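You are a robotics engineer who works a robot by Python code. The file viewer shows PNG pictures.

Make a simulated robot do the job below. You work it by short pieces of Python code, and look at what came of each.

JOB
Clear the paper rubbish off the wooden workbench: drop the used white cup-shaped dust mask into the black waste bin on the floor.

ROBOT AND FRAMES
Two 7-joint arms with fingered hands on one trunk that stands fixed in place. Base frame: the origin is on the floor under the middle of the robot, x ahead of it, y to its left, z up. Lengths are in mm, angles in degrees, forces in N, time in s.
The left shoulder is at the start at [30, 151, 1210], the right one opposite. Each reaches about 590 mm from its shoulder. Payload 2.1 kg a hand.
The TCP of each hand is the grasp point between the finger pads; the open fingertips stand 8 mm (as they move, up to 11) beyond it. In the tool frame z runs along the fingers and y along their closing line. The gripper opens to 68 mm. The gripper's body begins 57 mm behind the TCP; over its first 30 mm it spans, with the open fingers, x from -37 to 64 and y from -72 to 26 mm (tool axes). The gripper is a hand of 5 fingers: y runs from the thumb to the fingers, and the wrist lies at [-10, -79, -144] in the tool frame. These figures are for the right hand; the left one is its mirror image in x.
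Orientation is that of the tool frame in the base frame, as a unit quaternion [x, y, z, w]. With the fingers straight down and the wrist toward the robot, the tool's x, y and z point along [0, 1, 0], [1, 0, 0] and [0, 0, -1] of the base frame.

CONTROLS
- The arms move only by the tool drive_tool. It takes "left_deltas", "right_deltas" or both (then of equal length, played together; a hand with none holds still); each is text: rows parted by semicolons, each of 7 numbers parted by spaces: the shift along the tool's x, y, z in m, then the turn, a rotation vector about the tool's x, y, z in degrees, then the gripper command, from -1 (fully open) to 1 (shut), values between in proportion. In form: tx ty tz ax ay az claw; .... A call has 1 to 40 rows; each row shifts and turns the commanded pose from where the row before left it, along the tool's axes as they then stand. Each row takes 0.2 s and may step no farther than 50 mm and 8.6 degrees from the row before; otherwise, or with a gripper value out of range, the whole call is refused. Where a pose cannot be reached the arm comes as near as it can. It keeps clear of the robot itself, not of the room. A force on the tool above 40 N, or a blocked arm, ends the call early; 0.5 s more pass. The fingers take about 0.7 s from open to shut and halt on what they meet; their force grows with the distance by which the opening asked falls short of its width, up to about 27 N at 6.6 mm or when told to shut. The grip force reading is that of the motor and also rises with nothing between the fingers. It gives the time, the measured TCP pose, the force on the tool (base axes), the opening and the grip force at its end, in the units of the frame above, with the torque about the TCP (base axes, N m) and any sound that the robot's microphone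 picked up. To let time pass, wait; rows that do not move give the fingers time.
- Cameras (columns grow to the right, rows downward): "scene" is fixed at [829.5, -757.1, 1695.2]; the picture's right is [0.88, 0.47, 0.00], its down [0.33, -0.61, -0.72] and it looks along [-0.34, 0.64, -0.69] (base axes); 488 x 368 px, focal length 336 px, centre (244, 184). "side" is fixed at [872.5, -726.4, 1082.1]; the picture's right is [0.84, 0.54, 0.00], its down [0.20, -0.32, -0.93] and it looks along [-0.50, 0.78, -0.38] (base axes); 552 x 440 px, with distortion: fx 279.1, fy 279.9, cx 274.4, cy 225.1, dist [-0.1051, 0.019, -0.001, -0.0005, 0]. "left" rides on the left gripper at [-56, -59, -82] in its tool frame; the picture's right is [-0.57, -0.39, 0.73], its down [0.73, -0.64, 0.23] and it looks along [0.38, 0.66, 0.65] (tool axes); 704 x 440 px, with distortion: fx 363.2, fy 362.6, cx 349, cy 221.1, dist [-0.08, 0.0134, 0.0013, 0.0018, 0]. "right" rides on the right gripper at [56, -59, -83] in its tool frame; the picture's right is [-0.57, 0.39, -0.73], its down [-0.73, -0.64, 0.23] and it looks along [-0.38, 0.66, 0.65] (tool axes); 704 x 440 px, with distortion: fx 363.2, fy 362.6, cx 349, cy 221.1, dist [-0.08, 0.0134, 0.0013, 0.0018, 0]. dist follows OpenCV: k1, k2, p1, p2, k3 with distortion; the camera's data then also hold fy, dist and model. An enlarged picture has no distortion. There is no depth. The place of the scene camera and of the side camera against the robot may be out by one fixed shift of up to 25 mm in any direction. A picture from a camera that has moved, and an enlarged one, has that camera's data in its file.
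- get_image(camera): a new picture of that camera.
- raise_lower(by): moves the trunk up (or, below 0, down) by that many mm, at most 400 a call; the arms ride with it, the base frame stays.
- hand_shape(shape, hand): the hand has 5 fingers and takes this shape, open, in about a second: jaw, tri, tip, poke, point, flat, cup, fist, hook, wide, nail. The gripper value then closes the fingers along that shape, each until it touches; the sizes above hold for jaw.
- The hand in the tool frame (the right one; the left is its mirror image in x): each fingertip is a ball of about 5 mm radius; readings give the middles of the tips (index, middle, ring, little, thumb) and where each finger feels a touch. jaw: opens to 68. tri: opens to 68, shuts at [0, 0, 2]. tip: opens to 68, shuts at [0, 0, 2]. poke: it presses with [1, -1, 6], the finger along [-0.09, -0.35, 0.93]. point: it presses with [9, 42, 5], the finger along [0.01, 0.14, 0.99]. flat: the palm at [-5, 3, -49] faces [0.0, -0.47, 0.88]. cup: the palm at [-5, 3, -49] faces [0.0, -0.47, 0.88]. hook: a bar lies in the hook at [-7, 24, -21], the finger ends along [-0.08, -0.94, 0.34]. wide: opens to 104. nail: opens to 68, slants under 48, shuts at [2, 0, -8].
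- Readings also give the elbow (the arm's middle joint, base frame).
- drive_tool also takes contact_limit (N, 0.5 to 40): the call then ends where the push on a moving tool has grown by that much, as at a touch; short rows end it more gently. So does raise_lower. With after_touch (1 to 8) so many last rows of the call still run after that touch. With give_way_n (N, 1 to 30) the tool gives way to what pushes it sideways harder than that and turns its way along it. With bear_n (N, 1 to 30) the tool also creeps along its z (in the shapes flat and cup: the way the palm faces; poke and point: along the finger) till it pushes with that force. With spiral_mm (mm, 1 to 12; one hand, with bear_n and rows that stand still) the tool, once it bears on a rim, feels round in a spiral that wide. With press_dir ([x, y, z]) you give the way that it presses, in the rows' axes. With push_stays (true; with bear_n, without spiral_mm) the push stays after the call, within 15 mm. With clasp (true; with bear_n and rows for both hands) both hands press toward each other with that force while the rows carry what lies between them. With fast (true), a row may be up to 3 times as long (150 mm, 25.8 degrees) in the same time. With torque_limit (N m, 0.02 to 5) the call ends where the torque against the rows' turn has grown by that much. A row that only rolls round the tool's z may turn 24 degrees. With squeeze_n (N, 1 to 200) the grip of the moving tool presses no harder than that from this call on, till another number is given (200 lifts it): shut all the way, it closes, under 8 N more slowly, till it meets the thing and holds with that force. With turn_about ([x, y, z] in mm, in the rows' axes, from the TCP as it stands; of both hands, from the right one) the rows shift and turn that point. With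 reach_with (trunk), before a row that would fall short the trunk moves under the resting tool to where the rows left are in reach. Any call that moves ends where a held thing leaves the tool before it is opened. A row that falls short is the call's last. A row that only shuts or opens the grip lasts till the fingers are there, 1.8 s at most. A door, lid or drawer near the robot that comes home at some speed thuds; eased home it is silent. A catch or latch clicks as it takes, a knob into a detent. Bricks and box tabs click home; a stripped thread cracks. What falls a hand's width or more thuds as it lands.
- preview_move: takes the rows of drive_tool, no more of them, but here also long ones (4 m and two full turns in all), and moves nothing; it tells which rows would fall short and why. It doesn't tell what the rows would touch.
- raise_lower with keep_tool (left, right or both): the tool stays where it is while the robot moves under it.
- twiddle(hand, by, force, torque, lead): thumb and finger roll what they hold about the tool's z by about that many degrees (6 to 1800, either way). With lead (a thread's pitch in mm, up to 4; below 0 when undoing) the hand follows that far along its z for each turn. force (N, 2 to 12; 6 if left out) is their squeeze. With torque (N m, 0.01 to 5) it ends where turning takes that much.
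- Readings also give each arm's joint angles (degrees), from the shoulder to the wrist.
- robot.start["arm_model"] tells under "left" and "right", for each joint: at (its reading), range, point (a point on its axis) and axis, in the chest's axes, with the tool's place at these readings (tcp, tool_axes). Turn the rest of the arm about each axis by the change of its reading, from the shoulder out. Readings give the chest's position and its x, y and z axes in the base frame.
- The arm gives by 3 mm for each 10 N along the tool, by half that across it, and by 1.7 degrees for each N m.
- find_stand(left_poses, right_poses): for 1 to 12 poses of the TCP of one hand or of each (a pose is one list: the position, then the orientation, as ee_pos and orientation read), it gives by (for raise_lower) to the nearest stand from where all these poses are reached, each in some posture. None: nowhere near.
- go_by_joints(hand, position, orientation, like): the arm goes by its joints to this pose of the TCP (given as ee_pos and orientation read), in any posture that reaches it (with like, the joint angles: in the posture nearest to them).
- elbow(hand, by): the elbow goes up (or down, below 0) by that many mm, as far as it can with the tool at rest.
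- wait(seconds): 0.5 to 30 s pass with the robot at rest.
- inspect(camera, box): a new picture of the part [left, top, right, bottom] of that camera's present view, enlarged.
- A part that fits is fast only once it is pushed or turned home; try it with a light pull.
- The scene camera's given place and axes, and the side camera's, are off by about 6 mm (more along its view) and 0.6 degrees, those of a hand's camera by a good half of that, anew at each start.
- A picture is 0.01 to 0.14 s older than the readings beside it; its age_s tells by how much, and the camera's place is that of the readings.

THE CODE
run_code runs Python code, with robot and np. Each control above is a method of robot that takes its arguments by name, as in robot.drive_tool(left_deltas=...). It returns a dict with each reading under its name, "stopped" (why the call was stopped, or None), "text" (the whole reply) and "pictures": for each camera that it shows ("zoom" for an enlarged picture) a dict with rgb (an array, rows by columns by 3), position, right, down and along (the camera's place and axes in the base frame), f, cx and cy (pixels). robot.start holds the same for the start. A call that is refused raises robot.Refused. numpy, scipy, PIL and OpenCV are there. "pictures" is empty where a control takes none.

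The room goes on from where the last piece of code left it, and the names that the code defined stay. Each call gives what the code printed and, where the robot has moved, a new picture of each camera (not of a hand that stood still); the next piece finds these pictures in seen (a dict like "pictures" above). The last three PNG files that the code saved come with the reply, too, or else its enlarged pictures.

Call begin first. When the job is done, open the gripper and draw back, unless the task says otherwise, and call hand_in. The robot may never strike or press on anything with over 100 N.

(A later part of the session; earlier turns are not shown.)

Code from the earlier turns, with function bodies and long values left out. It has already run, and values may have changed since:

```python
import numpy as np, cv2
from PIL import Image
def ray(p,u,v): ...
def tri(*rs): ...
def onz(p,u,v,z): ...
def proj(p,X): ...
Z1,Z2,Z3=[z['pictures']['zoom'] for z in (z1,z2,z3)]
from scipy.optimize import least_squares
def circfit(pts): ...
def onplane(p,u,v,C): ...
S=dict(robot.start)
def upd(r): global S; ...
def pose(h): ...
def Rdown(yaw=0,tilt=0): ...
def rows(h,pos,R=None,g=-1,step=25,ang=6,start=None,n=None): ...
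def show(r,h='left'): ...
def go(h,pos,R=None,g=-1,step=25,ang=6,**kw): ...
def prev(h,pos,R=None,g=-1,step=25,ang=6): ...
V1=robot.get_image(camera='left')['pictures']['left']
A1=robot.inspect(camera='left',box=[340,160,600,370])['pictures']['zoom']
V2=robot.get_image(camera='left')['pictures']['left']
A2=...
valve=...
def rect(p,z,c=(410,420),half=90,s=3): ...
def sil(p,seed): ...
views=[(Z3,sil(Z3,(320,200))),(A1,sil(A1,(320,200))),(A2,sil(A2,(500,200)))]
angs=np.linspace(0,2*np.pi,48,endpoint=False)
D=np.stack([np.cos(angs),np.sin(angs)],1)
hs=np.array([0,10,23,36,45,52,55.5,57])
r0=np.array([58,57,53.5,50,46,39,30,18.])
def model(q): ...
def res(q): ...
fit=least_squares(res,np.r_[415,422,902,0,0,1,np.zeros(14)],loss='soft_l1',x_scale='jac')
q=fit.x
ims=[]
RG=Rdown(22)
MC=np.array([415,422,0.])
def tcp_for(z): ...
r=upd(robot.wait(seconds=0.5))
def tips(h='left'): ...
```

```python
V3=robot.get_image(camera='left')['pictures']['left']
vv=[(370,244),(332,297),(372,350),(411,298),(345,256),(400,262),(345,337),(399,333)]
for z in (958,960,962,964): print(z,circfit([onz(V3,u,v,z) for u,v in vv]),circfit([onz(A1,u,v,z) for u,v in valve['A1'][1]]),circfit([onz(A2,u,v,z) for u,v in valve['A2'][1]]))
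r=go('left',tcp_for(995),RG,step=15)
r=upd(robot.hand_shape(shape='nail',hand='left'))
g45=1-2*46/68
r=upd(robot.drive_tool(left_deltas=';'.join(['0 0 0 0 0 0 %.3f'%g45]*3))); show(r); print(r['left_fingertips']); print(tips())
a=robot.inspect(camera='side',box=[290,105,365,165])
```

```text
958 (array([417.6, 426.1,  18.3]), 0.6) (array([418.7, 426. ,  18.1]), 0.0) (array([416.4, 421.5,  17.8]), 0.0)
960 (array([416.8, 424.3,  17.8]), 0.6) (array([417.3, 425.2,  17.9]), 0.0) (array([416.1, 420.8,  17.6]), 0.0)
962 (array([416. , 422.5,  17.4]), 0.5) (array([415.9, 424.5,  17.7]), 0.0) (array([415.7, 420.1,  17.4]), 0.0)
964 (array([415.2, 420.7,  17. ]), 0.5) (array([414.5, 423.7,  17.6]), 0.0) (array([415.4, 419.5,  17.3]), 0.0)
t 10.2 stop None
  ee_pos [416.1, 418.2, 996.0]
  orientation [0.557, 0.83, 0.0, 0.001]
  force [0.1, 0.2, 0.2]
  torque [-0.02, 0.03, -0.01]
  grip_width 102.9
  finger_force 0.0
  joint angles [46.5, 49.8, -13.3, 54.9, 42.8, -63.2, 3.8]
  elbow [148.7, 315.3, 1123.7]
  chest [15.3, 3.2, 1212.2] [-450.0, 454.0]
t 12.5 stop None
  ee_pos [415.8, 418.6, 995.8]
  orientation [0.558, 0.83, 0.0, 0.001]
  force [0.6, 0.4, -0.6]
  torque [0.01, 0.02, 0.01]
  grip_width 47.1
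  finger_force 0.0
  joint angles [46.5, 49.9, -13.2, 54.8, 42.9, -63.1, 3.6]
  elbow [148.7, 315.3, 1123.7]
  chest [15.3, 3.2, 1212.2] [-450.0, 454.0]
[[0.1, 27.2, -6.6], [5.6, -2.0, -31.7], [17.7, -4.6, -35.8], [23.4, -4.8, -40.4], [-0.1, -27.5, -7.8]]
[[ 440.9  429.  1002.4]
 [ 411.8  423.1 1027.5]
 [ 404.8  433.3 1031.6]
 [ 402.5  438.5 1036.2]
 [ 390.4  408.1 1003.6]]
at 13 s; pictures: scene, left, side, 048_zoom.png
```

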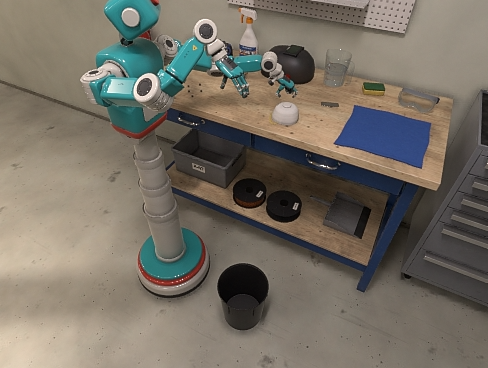

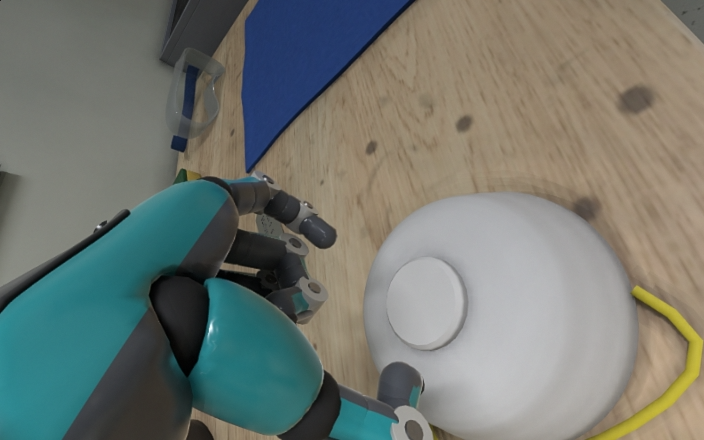

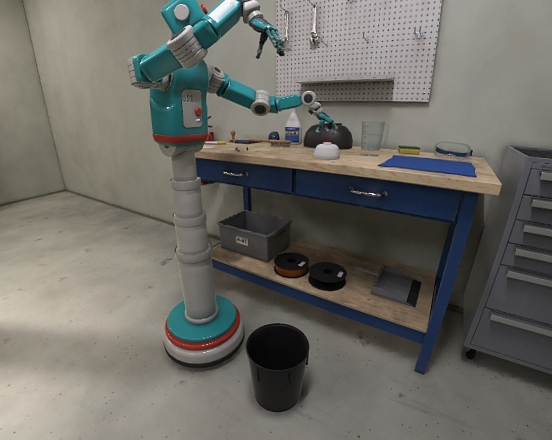

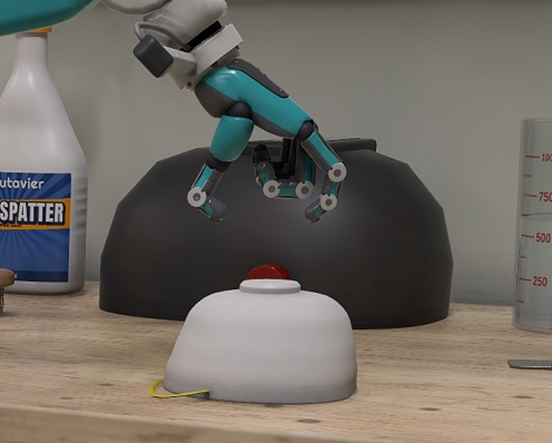

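```python
r=go('left',[416,422,966],RG,g=g45,step=10)
r=upd(robot.wait(seconds=0.5)); print(r['left_ee_pos'],r['left_fingertips']); T=tips(); print(T)
V4=robot.get_image(camera='left')['pictures']['left']
A4=robot.inspect(camera='left',box=[250,180,490,420])['pictures']['zoom']
im=np.array(A4['rgb']).astype(np.uint8).copy()
for i in (0,4):
    u,v=proj(A4,T[i])[0]; rad=5*A4['f']/np.linalg.norm(T[i]-A4['position']); print(u,v,rad)
    cv2.circle(im,(int(u),int(v)),int(rad),(255,0,0),1)
t=np.linspace(0,2*np.pi,40)
for u,v in proj(A4,np.stack([416+17.4*np.cos(t),422+17.4*np.sin(t),962+0*t],1)): cv2.circle(im,(int(u),int(v)),1,(0,0,255),-1)
Image.fromarray(im).resize((im.shape[1]*2,im.shape[0]*2),Image.LANCZOS).save('a4.png')
a=robot.inspect(camera='side',box=[304,122,352,160]); Image.fromarray(np.array(a['pictures']['zoom']['rgb']).astype(np.uint8)).save('a5.png')
b=robot.inspect(camera='scene',box=[262,88,310,126]); Image.fromarray(np.array(b['pictures']['zoom']['rgb']).astype(np.uint8)).save('a6.png')
```

```text
t 13.5 stop None
  ee_pos [418.6, 422.9, 965.6]
  orientation [0.558, 0.83, 0.0, 0.001]
  force [0.1, -0.1, 0.3]
  torque [0.02, 0.0, 0.02]
  grip_width 47.5
  finger_force 0.0
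  joint angles [47.2, 46.7, -13.8, 46.0, 42.9, -56.2, -0.8]
  elbow [156.1, 305.1, 1117.8]
  chest [15.5, 3.1, 1212.2] [-450.0, 454.0]
[418.5, 422.9, 965.7] [[0.4, 28.0, -6.6], [5.6, -2.0, -31.7], [17.1, -4.0, -36.0], [23.4, -4.8, -40.4], [-0.1, -27.5, -7.8]]
[[ 444.3  433.8  972.3]
 [ 414.5  427.4  997.4]
 [ 408.3  437.3 1001.7]
 [ 405.2  442.8 1006.1]
 [ 393.1  412.4  973.5]]
265.03602983907047 84.93401915476397 25.121842131829485
393.0828205155306 338.667397543212 32.82358986442315
at 14 s; pictures: scene, left, side, a4.png, a5.png, a6.png
```

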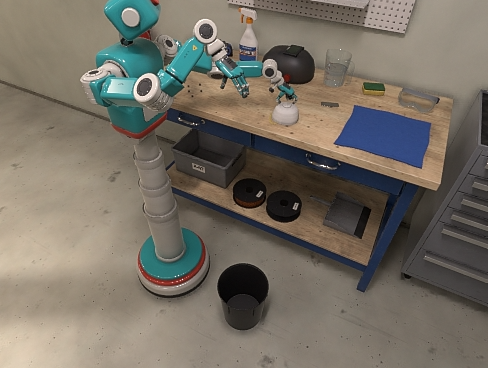

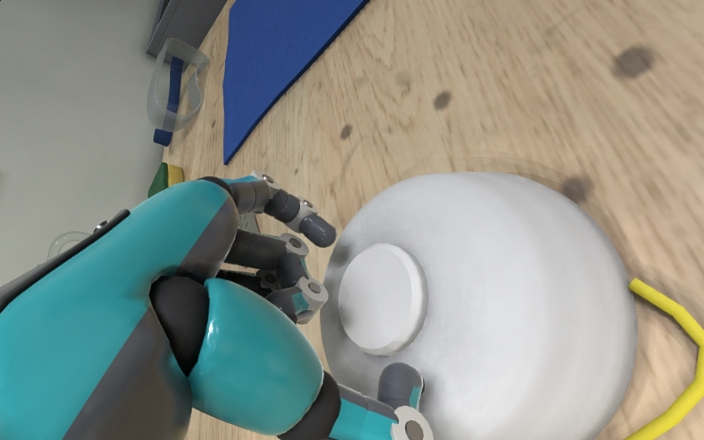

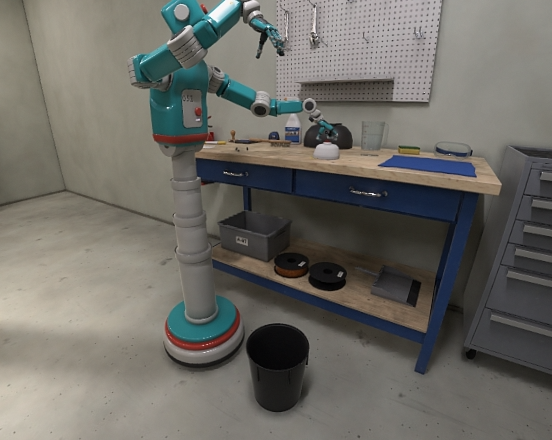

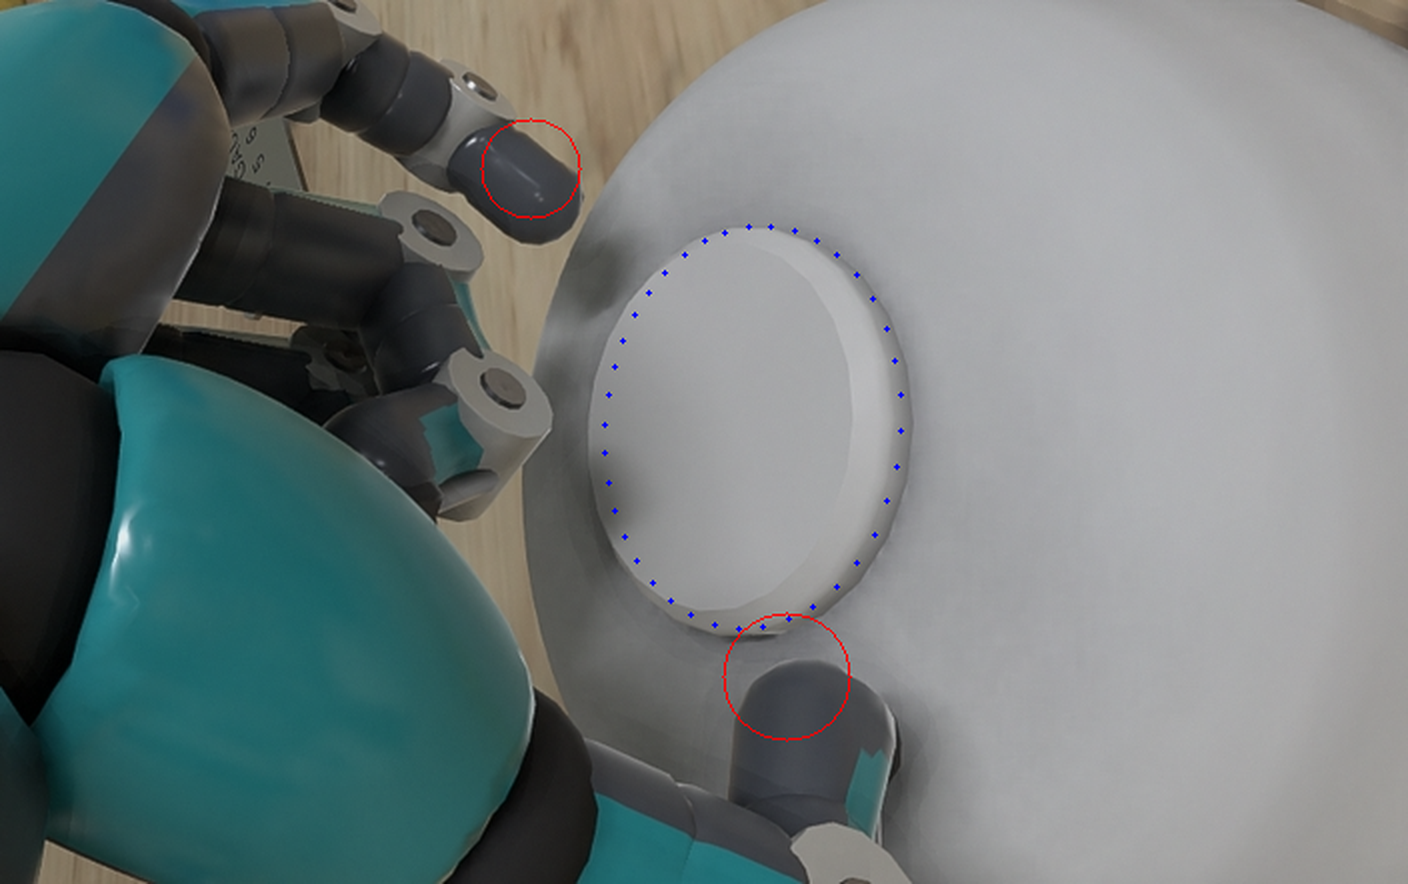

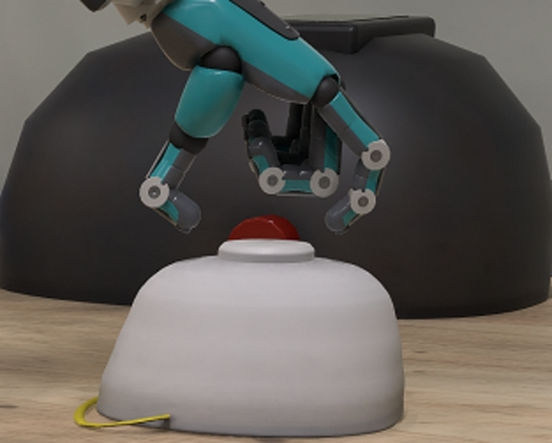

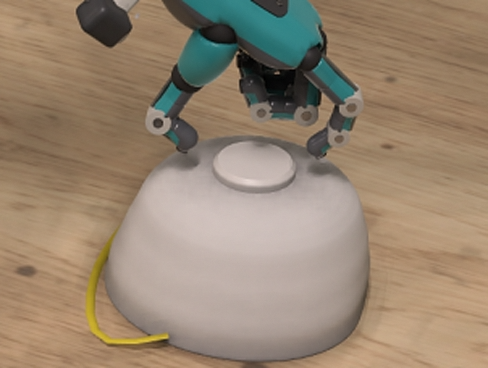

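```python
A5=a['pictures']['zoom'];A6=b['pictures']['zoom']
obs=[(A4,(535/2,196/2),(805/2,728/2),(722/2,421/2)),(A5,(341,214),(186,214),(266,244)),(A6,(320,145),(184,137),(254,160))]
rs=[]
for p,ui,ut,uv in obs:
    def f(d): return np.r_[(proj(p,T[[0,4]]-d)-np.array([ui,ut])).ravel()*np.linalg.norm(T[0]-p['position'])/p['f'],0.05*d]
    s=least_squares(f,np.zeros(3)); o,d=ray(p,*uv); rs.append((o+s.x,d)); print(s.x.round(1),s.fun[:4].round(2))
X,e=tri(*rs); print(X,e)
p,R=pose('left'); print('in tool',R.inv().apply(X-p))
```

```text
[ 3.5  1.1 -0.5] [ 0.19 -0.09 -0.14  0.06]
[ 3.3 14.9 -5.1] [-0.68  1.12  0.71 -1.13]
[ 15.3  17.2 -14.2] [-1.    0.25  1.05 -0.24]
[419.75025156 424.86034118 962.40443118] [0.5, 0.3, 0.7]
in tool [1.34892429 1.89400458 3.29544994]
at 14 s; pictures: none, as the robot has not moved
```

```python
r=go('left',[419.6,424.6,960],RG,g=g45,step=5)
r=upd(robot.drive_tool(left_deltas=';'.join(['0 0 0 0 0 0 %.3f'%g45]*8),bear_n=3)); print(r['text'])
def snap():
    a=robot.inspect(camera='side',box=[304,122,352,160])
    b=robot.inspect(camera='scene',box=[262,88,310,126])
    c=robot.inspect(camera='left',box=[250,180,490,420])
snap()
```

```text
t 15.4 stop None
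  ee_pos [419.8, 425.5, 959.5]
  orientation [0.561, 0.828, -0.001, 0.002]
  force [0.0, -0.3, -0.2]
  torque [-0.02, 0.01, -0.01]
  grip_width 47.5
  finger_force 0.0
  joint angles [48.4, 46.0, -13.8, 42.6, 43.6, -54.7, -3.6]
  elbow [161.3, 303.0, 1119.6]
  chest [15.4, 3.1, 1212.2] [-450.0, 454.0]
time_s: 17.4
left_ee_pos: [419.3, 425.8, 953.1]
left_orientation: [0.561, 0.828, 0.0, 0.002]
left_force: [0.3, 0.6, 2.2]
left_mean force: [0.26, -0.03, 0.32]
left_torque: [-0.02, -0.02, 0.02]
left_grip_width: 47.4
left_finger_force: 0.0
left_shape: nail
left_fingertips: [[0.4, 28.0, -6.6], [5.6, -2.0, -31.7], [17.1, -4.0, -36.0], [23.4, -4.8, -40.4], [-0.1, -27.5, -7.8]]
left_touch: [[-2.4, 27.9, -1.8], -, -, -, [1.6, -26.6, -2.0]]
left_joint angles: [48.5, 45.2, -13.9, 40.6, 43.6, -53.0, -4.5]
left_elbow: [158.6, 301.2, 1117.7]
right_ee_pos: [415.5, -9.6, 1234.0]
right_orientation: [0.706, 0.708, -0.001, 0.0]
right_force: [-0.8, -1.1, 0.4]
right_mean force: [-0.11, 0.07, 0.0]
right_torque: [0.01, 0.04, 0.04]
right_grip_width: 68.0
right_finger_force: 0.1
right_shape: jaw
right_fingertips: [[3.9, 38.3, 1.7], [-7.2, 38.7, 2.3], [-18.1, 39.3, 0.4], [-27.3, 36.6, -12.1], [-0.2, -39.2, 0.9]]
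right_joint angles: [98.9, 6.3, -50.2, 73.3, 47.7, -109.7, 48.0]
right_elbow: [251.2, -154.7, 1251.3]
left joints allow a turn about the tool's z of: [10.0, -50.0]
trunk travel left (down, up): [-450.0, 454.0]
chest position: [15.4, 2.2, 1211.3]
chest axes: [[0.9987, -0.0001, -0.0505], [0.0, 1.0, -0.0016], [0.0505, 0.0016, 0.9987]]
at 17 s; pictures: scene, left, side, 059_zoom.png, 060_zoom.png, 061_zoom.png
```

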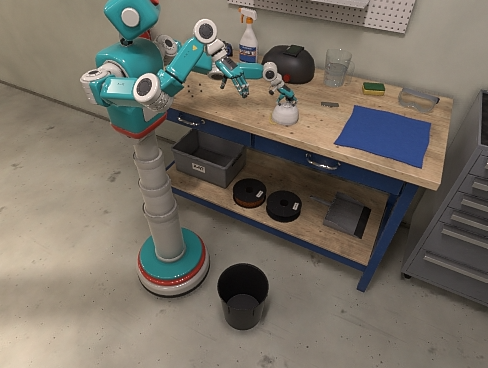

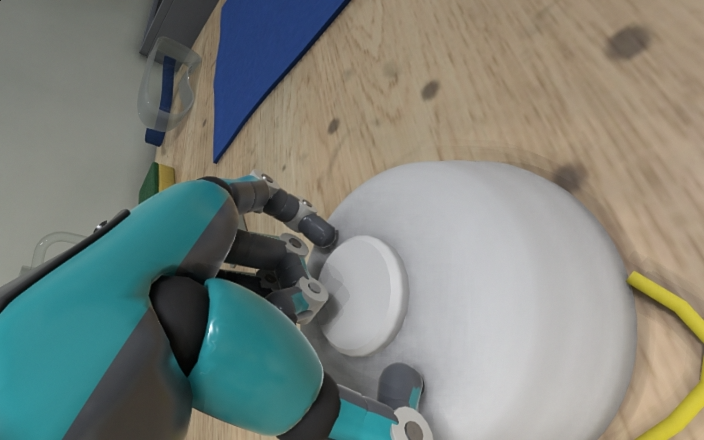

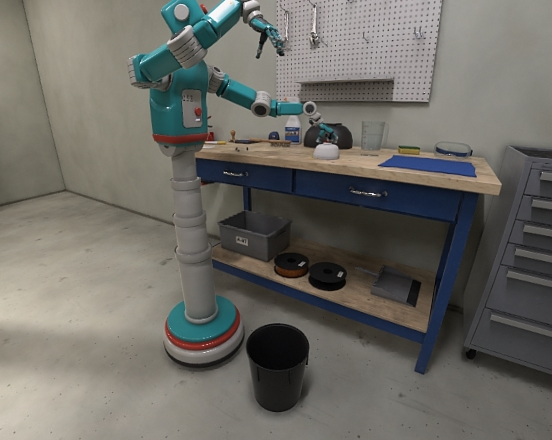

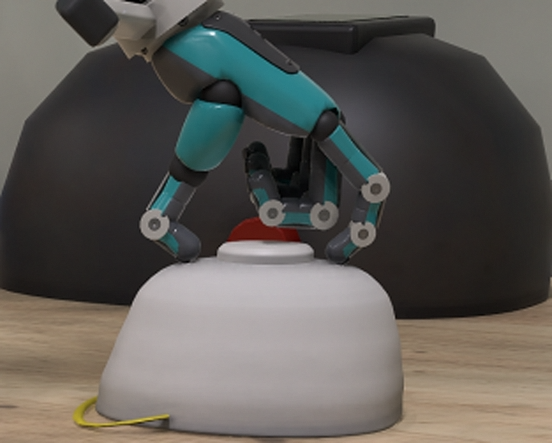

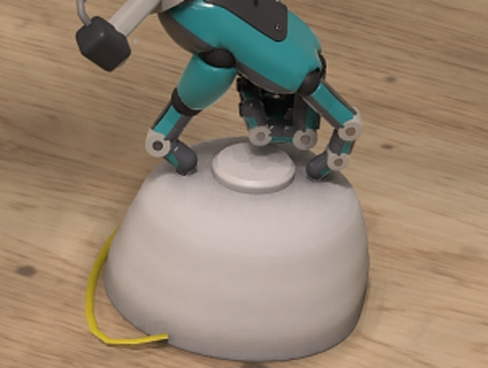

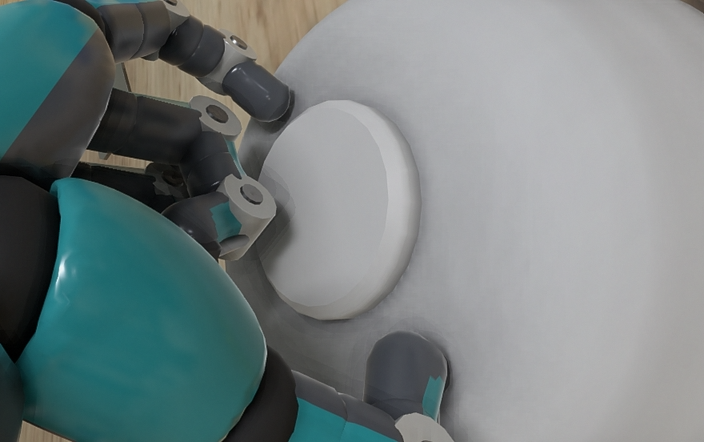

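```python
r=upd(robot.drive_tool(left_deltas=';'.join(['0 0 0 0 0 0 1']*4),bear_n=3,squeeze_n=5)); print(r['text'][:700])
snap()
```

```text
time_s: 18.9
left_ee_pos: [419.1, 426.2, 953.0]
left_orientation: [0.561, 0.828, 0.001, 0.002]
left_force: [-0.5, 0.1, 3.2]
left_mean force: [0.19, 0.5, 2.59]
left_torque: [0.03, -0.08, -0.01]
left_grip_width: 29.9
left_finger_force: 5.2
left_shape: nail
left_fingertips: [[-0.7, 18.0, -8.1], [6.1, -2.2, -34.0], [16.5, -3.8, -39.0], [23.9, -5.4, -43.8], [-0.9, -22.4, -8.9]]
left_touch: [[-1.9, 15.7, -3.8], -, -, -, [1.2, -19.8, -5.1]]
left_joint angles: [48.7, 45.1, -13.9, 40.3, 43.6, -52.9, -4.8]
left_elbow: [158.6, 301.2, 1117.7]
right_ee_pos: [415.3, -9.6, 1234.0]
right_orientation: [0.706, 0.708, -0.001, 0.0]
right_force: [-0.1, -1.0, 0.3]
right_mean force: [-0.04, -0.08, 0.31]
right_torq
at 19 s; pictures: scene, left, side, 064_zoom.png, 065_zoom.png, 066_zoom.png
```

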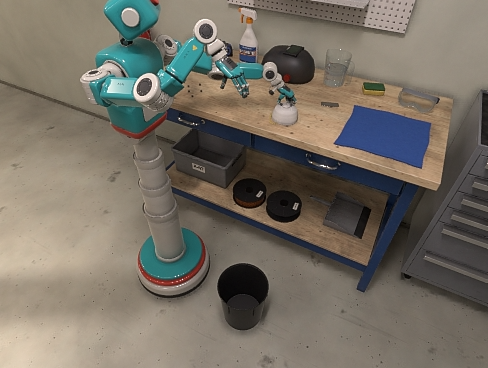

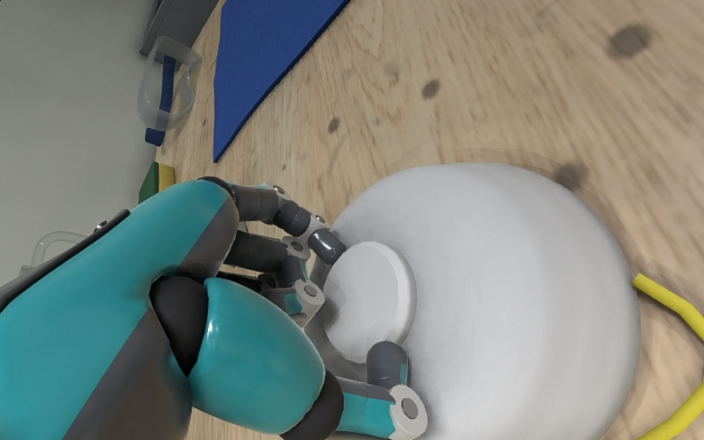

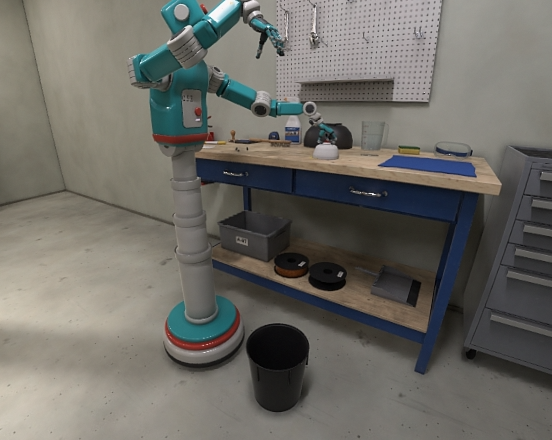

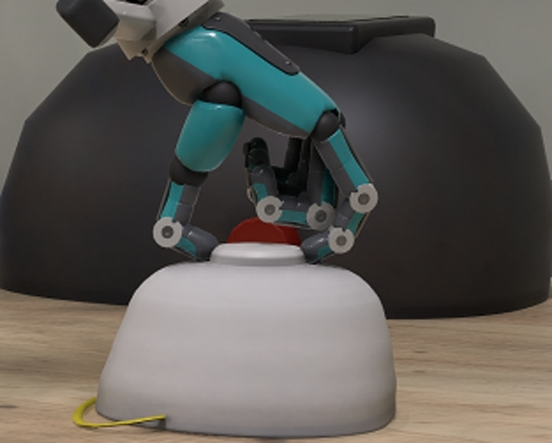

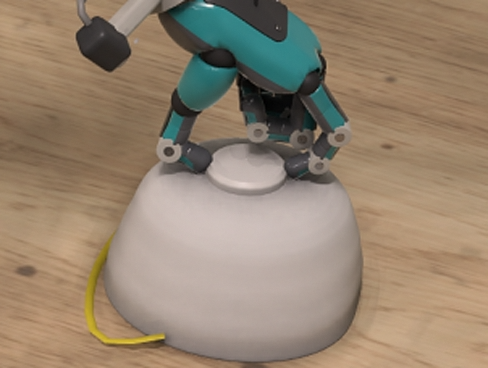

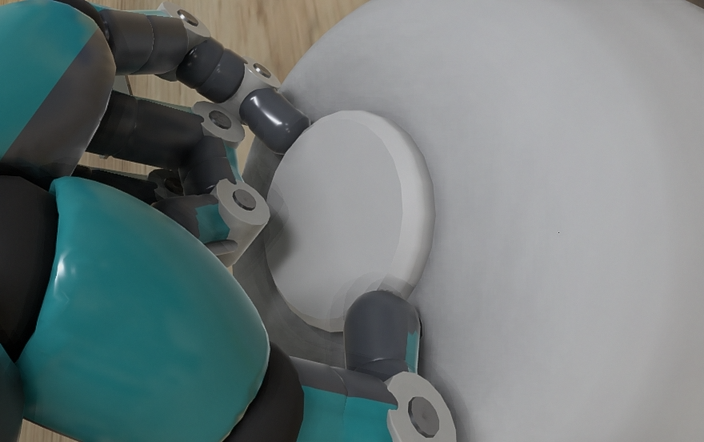

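```python
r=upd(robot.drive_tool(left_deltas=';'.join(['0 0 -0.003 0 0 0 1']*3+['0 0 -0.006 0 0 0 1']*3))); print(r['text'][:600])
r=upd(robot.wait(seconds=2)); print(r['text'][:600])
snap()
```

```text
time_s: 20.6
left_ee_pos: [416.8, 424.6, 979.5]
left_orientation: [0.562, 0.827, -0.001, 0.001]
left_force: [-0.9, 1.4, -0.9]
left_torque: [0.0, 0.0, 0.01]
left_grip_width: 25.2
left_finger_force: 5.2
left_shape: nail
left_fingertips: [[-0.5, 17.6, -7.2], [5.4, -2.0, -37.3], [15.5, -3.8, -41.7], [23.5, -3.4, -46.7], [0.4, -19.9, -7.9]]
left_touch: [[0.5, 13.3, -5.4], -, -, -, [0.9, -16.5, -4.9]]
left_joint angles: [47.9, 47.9, -13.3, 48.3, 43.2, -59.2, -0.7]
left_elbow: [154.2, 311.0, 1123.6]
right_ee_pos: [415.7, -9.4, 1234.0]
right_orientation: [0.706, 0.708, -0.001, 0.0]
right_force: [-0.3,
time_s: 22.6
left_ee_pos: [416.8, 424.6, 979.3]
left_orientation: [0.562, 0.827, -0.001, 0.001]
left_force: [-0.6, -0.8, -0.9]
left_mean force: [-0.12, 0.13, -0.22]
left_torque: [0.03, -0.02, 0.01]
left_grip_width: 23.3
left_finger_force: 5.0
left_shape: nail
left_fingertips: [[-0.9, 16.4, -7.1], [5.4, -2.0, -37.3], [15.5, -3.8, -41.7], [23.5, -3.4, -46.7], [-0.1, -19.0, -7.5]]
left_touch: [[-0.1, 13.1, -4.5], -, -, -, [0.1, -16.3, -5.1]]
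left_joint angles: [47.9, 47.9, -13.4, 48.3, 43.2, -59.1, -0.7]
left_elbow: [154.2, 311.0, 1123.6]
right_ee_pos: [415.7, -9.4, 1233.9]
right_orientation: [0.
at 23 s; pictures: scene, left, side, 070_zoom.png, 071_zoom.png, 072_zoom.png
```

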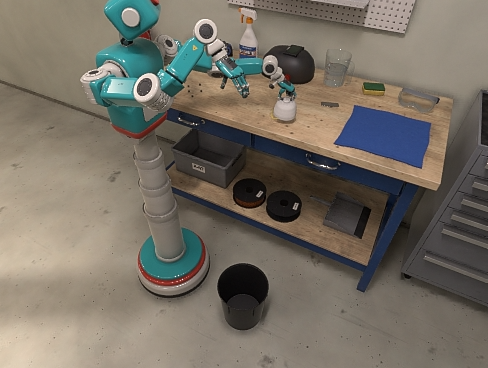

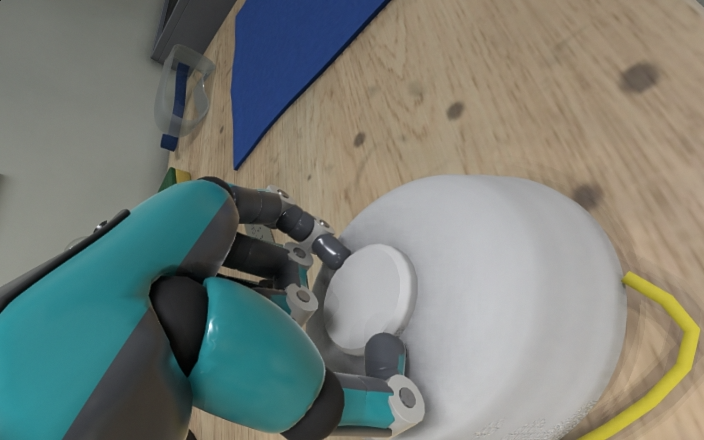

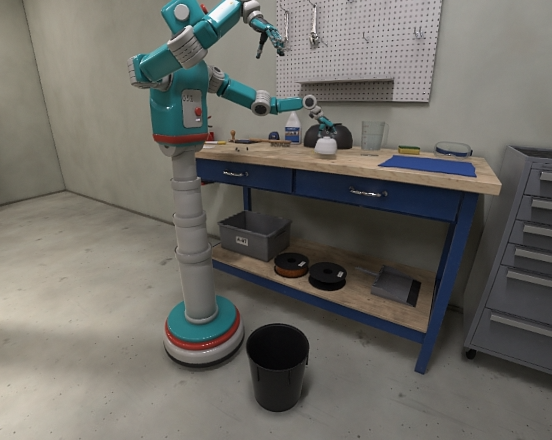

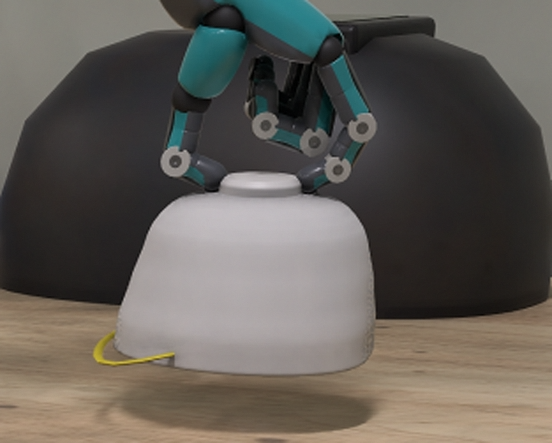

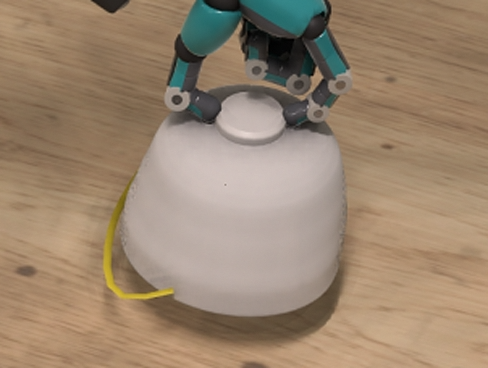

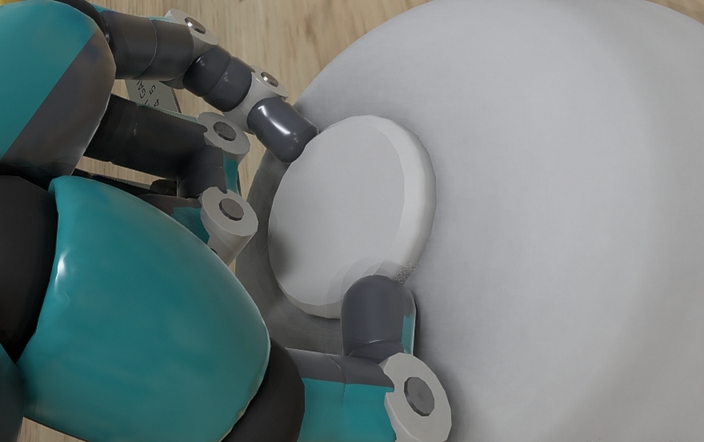

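```python
prev('right',[300,-330,1200],Rdown(0))
r=go('right',[300,-330,1200],Rdown(0),g=-1)
print(r['left_ee_pos'],r['left_grip_width'],r['left_finger_force'],r.get('left_touch'))
for i in range(3):
    r=upd(robot.wait(seconds=2)); print(r['left_grip_width'],r['left_finger_force'],r.get('left_touch'),r['left_mean force'])
a=robot.inspect(camera='side',box=[304,122,352,160])
```

```text
every row is in reach
right fingertips at the last pose, as now bent (base frame): [[335.0, -329.0, 1198.0], [336.0, -340.0, 1197.0], [336.0, -351.0, 1200.0], [334.0, -361.0, 1212.0], [258.0, -333.0, 1198.0]]
t 26.0 stop None
  ee_pos [300.3, -333.0, 1200.0]
  orientation [0.706, 0.708, 0.0, -0.001]
  force [-1.2, -0.6, -0.3]
  torque [0.0, -0.02, -0.02]
  grip_width 68.1
  finger_force 0.0
  joint angles [88.1, 89.9, -50.1, 104.7, 89.6, -88.3, 14.6]
  elbow [51.5, -368.4, 1227.8]
  chest [14.6, -0.4, 1214.1] [-450.0, 454.0]
[417.3, 422.3, 979.9] 20.6 4.7 [[0.4, 11.9, -3.6], None, None, None, [1.2, -14.4, -4.0]]
20.3 5.2 [[-0.5, 11.6, -4.2], None, None, None, [0.0, -14.2, -3.6]] [-0.04, 0.18, -0.12]
20.0 4.8 [[-0.2, 11.7, -4.2], None, None, None, [-0.6, -14.0, -4.4]] [0.08, 0.08, -0.14]
20.4 4.9 [[0.7, 11.6, -5.1], None, None, None, [2.0, -14.7, -4.3]] [-0.1, 0.01, -0.16]
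at 32 s; pictures: scene, right, side, 079_zoom.png
```

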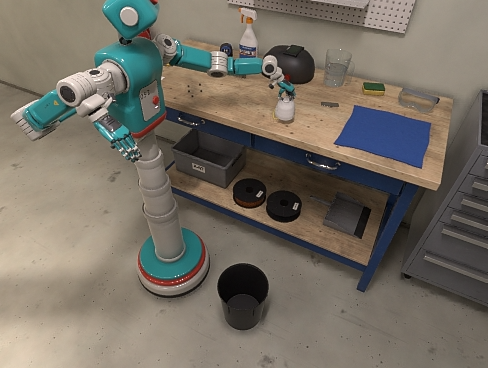

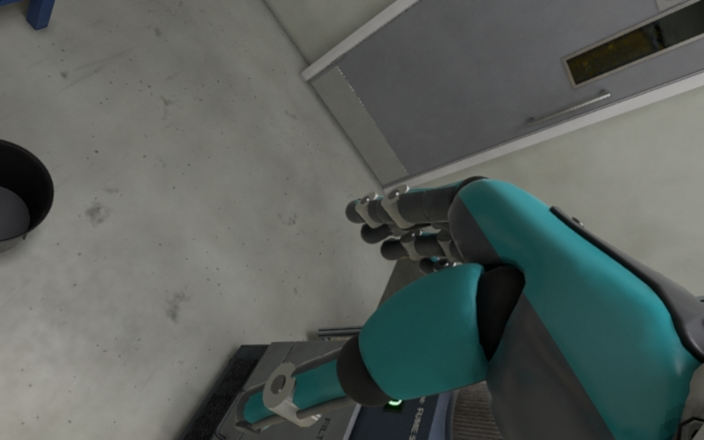

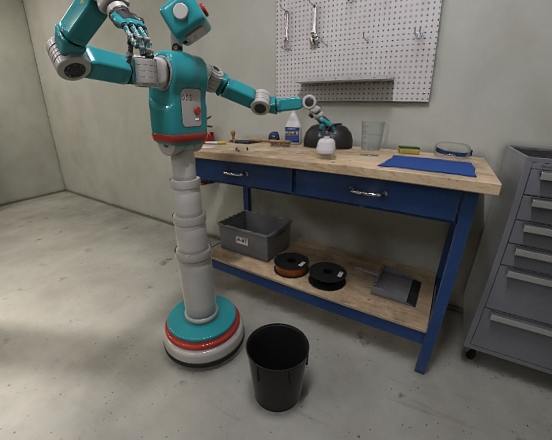

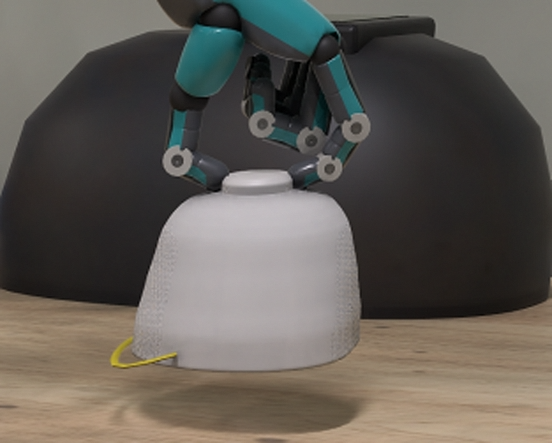

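```python
r=go('left',[417,422,1020],RG,g=1,step=8)
prev('left',[458,-50,1020],Rdown(-15),g=1,step=15)
r=go('left',[435,220,1020],Rdown(5),g=1,step=14)
print(r.get('left_touch'))
```

```text
t 34.3 stop None
  ee_pos [419.8, 422.6, 1018.7]
  orientation [0.561, 0.828, -0.001, 0.001]
  force [1.2, 0.1, 0.6]
  torque [0.01, -0.02, -0.01]
  grip_width 20.3
  finger_force 5.1
  joint angles [52.1, 49.7, -13.7, 51.3, 42.7, -65.6, 0.3]
  elbow [156.5, 312.0, 1139.2]
  chest [14.8, -0.3, 1214.1] [-450.0, 454.0]
every row is in reach
left fingertips at the last pose, as now bent (base frame): [[472.0, -53.0, 1024.0], [458.0, -43.0, 1053.0], [459.0, -32.0, 1058.0], [461.0, -25.0, 1063.0], [441.0, -45.0, 1024.0]]
t 35.3 stop stopped in row 3 (left hand): the held thing left the tool; the commanded pose is now the measured one
  ee_pos [419.8, 406.3, 1019.0]
  orientation [0.57, 0.822, -0.001, -0.001]
  force [-0.7, -0.5, 0.1]
  torque [0.01, 0.01, -0.01]
  grip_width 4.4
  finger_force 0.1
  joint angles [48.7, 49.8, -13.3, 58.0, 42.5, -67.7, 3.9]
  elbow [155.4, 314.5, 1130.4]
  chest [14.7, -0.1, 1214.1] [-453.0, 451.0]
None
at 35 s; pictures: scene, left, side
```

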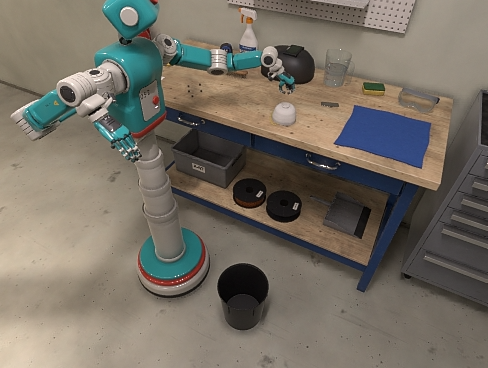

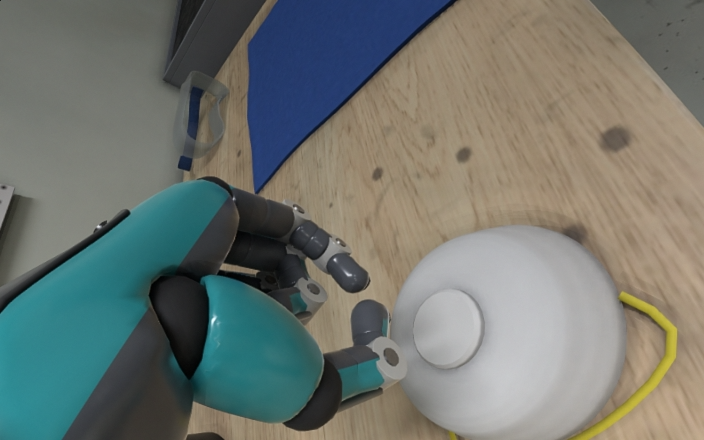

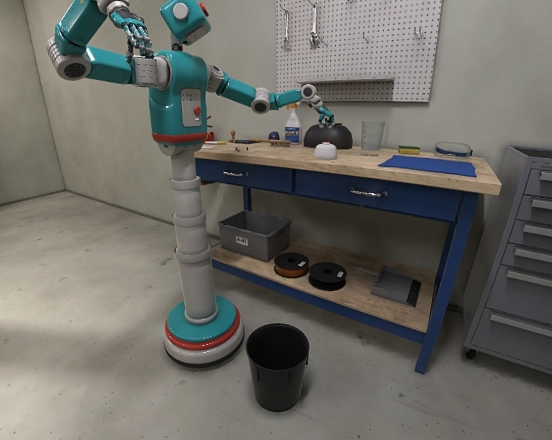

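```python
print(r['text'])
r=upd(robot.wait(seconds=2))
B1=robot.inspect(camera='side',box=[304,133,350,168])['pictures']['zoom']
B2=robot.inspect(camera='scene',box=[262,94,310,132])['pictures']['zoom']
B3=robot.inspect(camera='left',box=[370,210,700,440])['pictures']['zoom']
```

```text
time_s: 35.3
left_ee_pos: [419.8, 406.3, 1019.0]
left_orientation: [0.57, 0.822, -0.001, -0.001]
left_force: [-0.7, -0.5, 0.1]
left_torque: [0.01, 0.01, -0.01]
left_grip_width: 4.4
left_finger_force: 0.1
left_shape: nail
left_fingertips: [[-1.3, 4.6, -7.1], [5.7, -1.7, -32.0], [16.0, -5.0, -37.0], [24.3, -5.2, -41.2], [-0.8, -9.0, -7.5]]
left_joint angles: [48.7, 49.8, -13.3, 58.0, 42.5, -67.7, 3.9]
left_elbow: [155.4, 314.5, 1130.4]
right_ee_pos: [298.3, -331.9, 1198.9]
right_orientation: [0.706, 0.708, 0.002, 0.0]
right_force: [0.1, 0.0, -0.7]
right_torque: [0.01, 0.01, 0.0]
right_grip_width: 68.1
right_finger_force: 0.1
right_shape: jaw
right_fingertips: [[3.9, 38.3, 1.7], [-7.2, 38.7, 2.3], [-18.1, 39.3, 0.4], [-27.8, 36.7, -13.4], [-0.2, -39.2, 0.9]]
right_joint angles: [87.9, 90.4, -50.3, 105.1, 89.8, -87.5, 14.8]
right_elbow: [47.3, -370.8, 1228.3]
left joints allow a turn about the tool's z of: [30.0, -70.0]
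trunk travel left (down, up): [-453.0, 451.0]
chest position: [14.7, -0.1, 1214.1]
chest axes: [[0.9988, 0.0, -0.0487], [0.0, 1.0, -0.0001], [0.0487, 0.0001, 0.9988]]
stopped in row 3 (left hand): the held thing left the tool; the commanded pose is now the measured one
at 37 s; pictures: scene, left, side, 086_zoom.png, 087_zoom.png, 088_zoom.png
```

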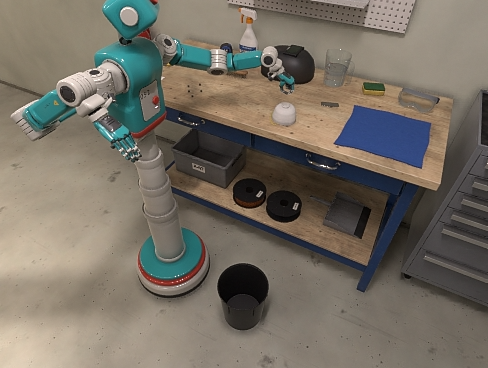

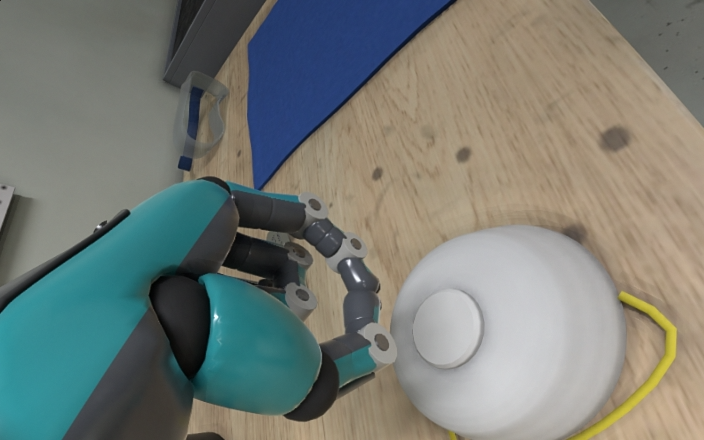

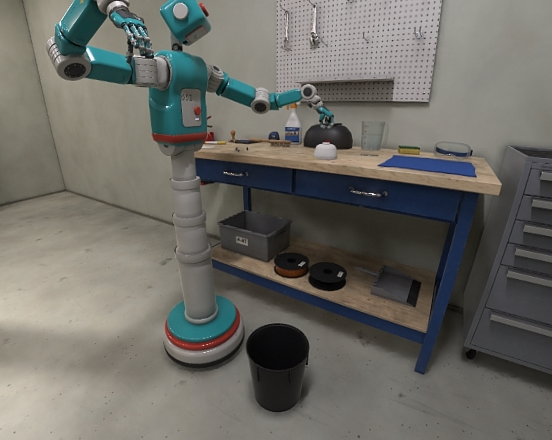

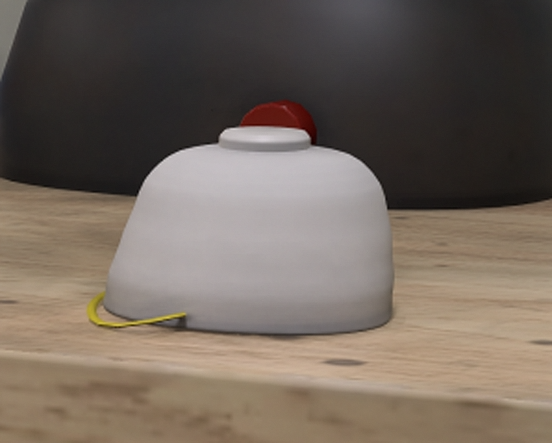

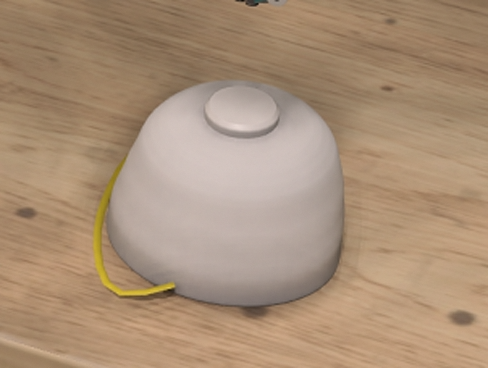

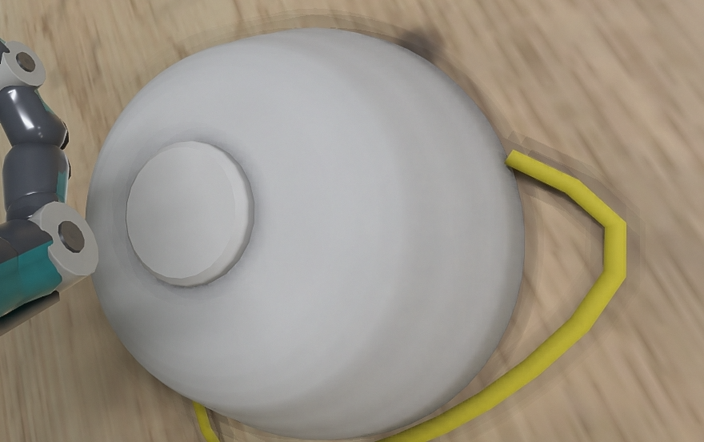

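```python
offs={'left':np.array([3.5,1.1,-0.5]),'side':np.array([3.3,14.9,-5.1]),'scene':np.array([15.3,17.2,-14.2])}
def cr(p,u,v,k):
    o,d=ray(p,u,v); return o+offs[k],d
print(tri(cr(B1,266,132,'side'),cr(B2,242,106,'scene'),cr(B3,182,211,'left')))
print([ (onz(B3,u,v,962.5)+offs['left']).round(1) for u,v in [(188,142),(188,279),(127,213),(238,213)]])
r=upd(robot.hand_shape(shape='wide',hand='left'))
r=go('left',[415,421,1020],RG,g=-1,step=8)
ims=[]
for g in (-1,-0.7,-0.45,-0.2,0.05,0.3):
    r=upd(robot.drive_tool(left_deltas=';'.join(['0 0 0 0 0 0 %.2f'%g]*3)))
    print(g,r['left_grip_width'],r['left_fingertips'])
    ims.append(np.array(robot.inspect(camera='side',box=[304,98,352,136])['pictures']['zoom']['rgb']).astype(np.uint8))
Image.fromarray(np.vstack([np.hstack(ims[:3]),np.hstack(ims[3:])])).save('shapes.png')
r=upd(robot.drive_tool(left_deltas=';'.join(['0 0 0 0 0 0 -1']*3)))
```

```text
(array([416.59823871, 419.45596388, 962.19506639]), [0.7, 0.8, 0.9])
[array([430.9, 411.6, 962. ]), array([401.4, 422.2, 962. ]), array([420.1, 434.5, 962. ]), array([411.7, 405. , 962. ])]
t 39.1 stop None
  ee_pos [413.9, 421.2, 1020.3]
  orientation [0.558, 0.83, 0.002, 0.0]
  force [0.1, -0.3, 1.2]
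  torque [0.01, -0.06, 0.0]
  grip_width 103.8
  finger_force 0.1
  joint angles [49.3, 50.8, -12.7, 55.6, 42.7, -66.9, 2.8]
  elbow [150.0, 316.8, 1134.5]
  chest [14.5, -0.2, 1214.1] [-453.0, 451.0]
-1 103.8 [[-4.0, 55.9, -10.0], [7.5, 56.0, -9.0], [17.9, 57.3, -12.1], [31.1, 51.9, -26.5], [-0.4, -56.2, -10.4]]
-0.7 87.1 [[-4.0, 48.5, -4.1], [6.8, 49.4, -3.6], [18.1, 49.3, -6.1], [28.5, 45.7, -19.8], [0.5, -49.1, -3.9]]
-0.45 77.8 [[-4.1, 41.9, -0.8], [7.5, 41.1, 0.9], [18.2, 43.0, -1.8], [29.2, 42.0, -14.9], [0.1, -41.9, -1.0]]
-0.2 64.2 [[-4.5, 35.5, 2.9], [6.8, 35.6, 2.2], [18.0, 35.9, 0.2], [27.4, 35.9, -11.5], [0.3, -35.2, 1.8]]
0.05 52.2 [[-4.1, 29.2, 2.8], [6.6, 29.1, 2.9], [17.4, 30.0, -0.6], [27.3, 31.0, -8.4], [-0.3, -29.8, 2.0]]
0.3 36.1 [[-3.8, 22.8, 3.3], [7.0, 22.4, 2.6], [17.9, 23.4, 0.0], [28.0, 24.0, -8.1], [-0.2, -24.0, 2.4]]
at 48 s; pictures: scene, left, side, shapes.png
```

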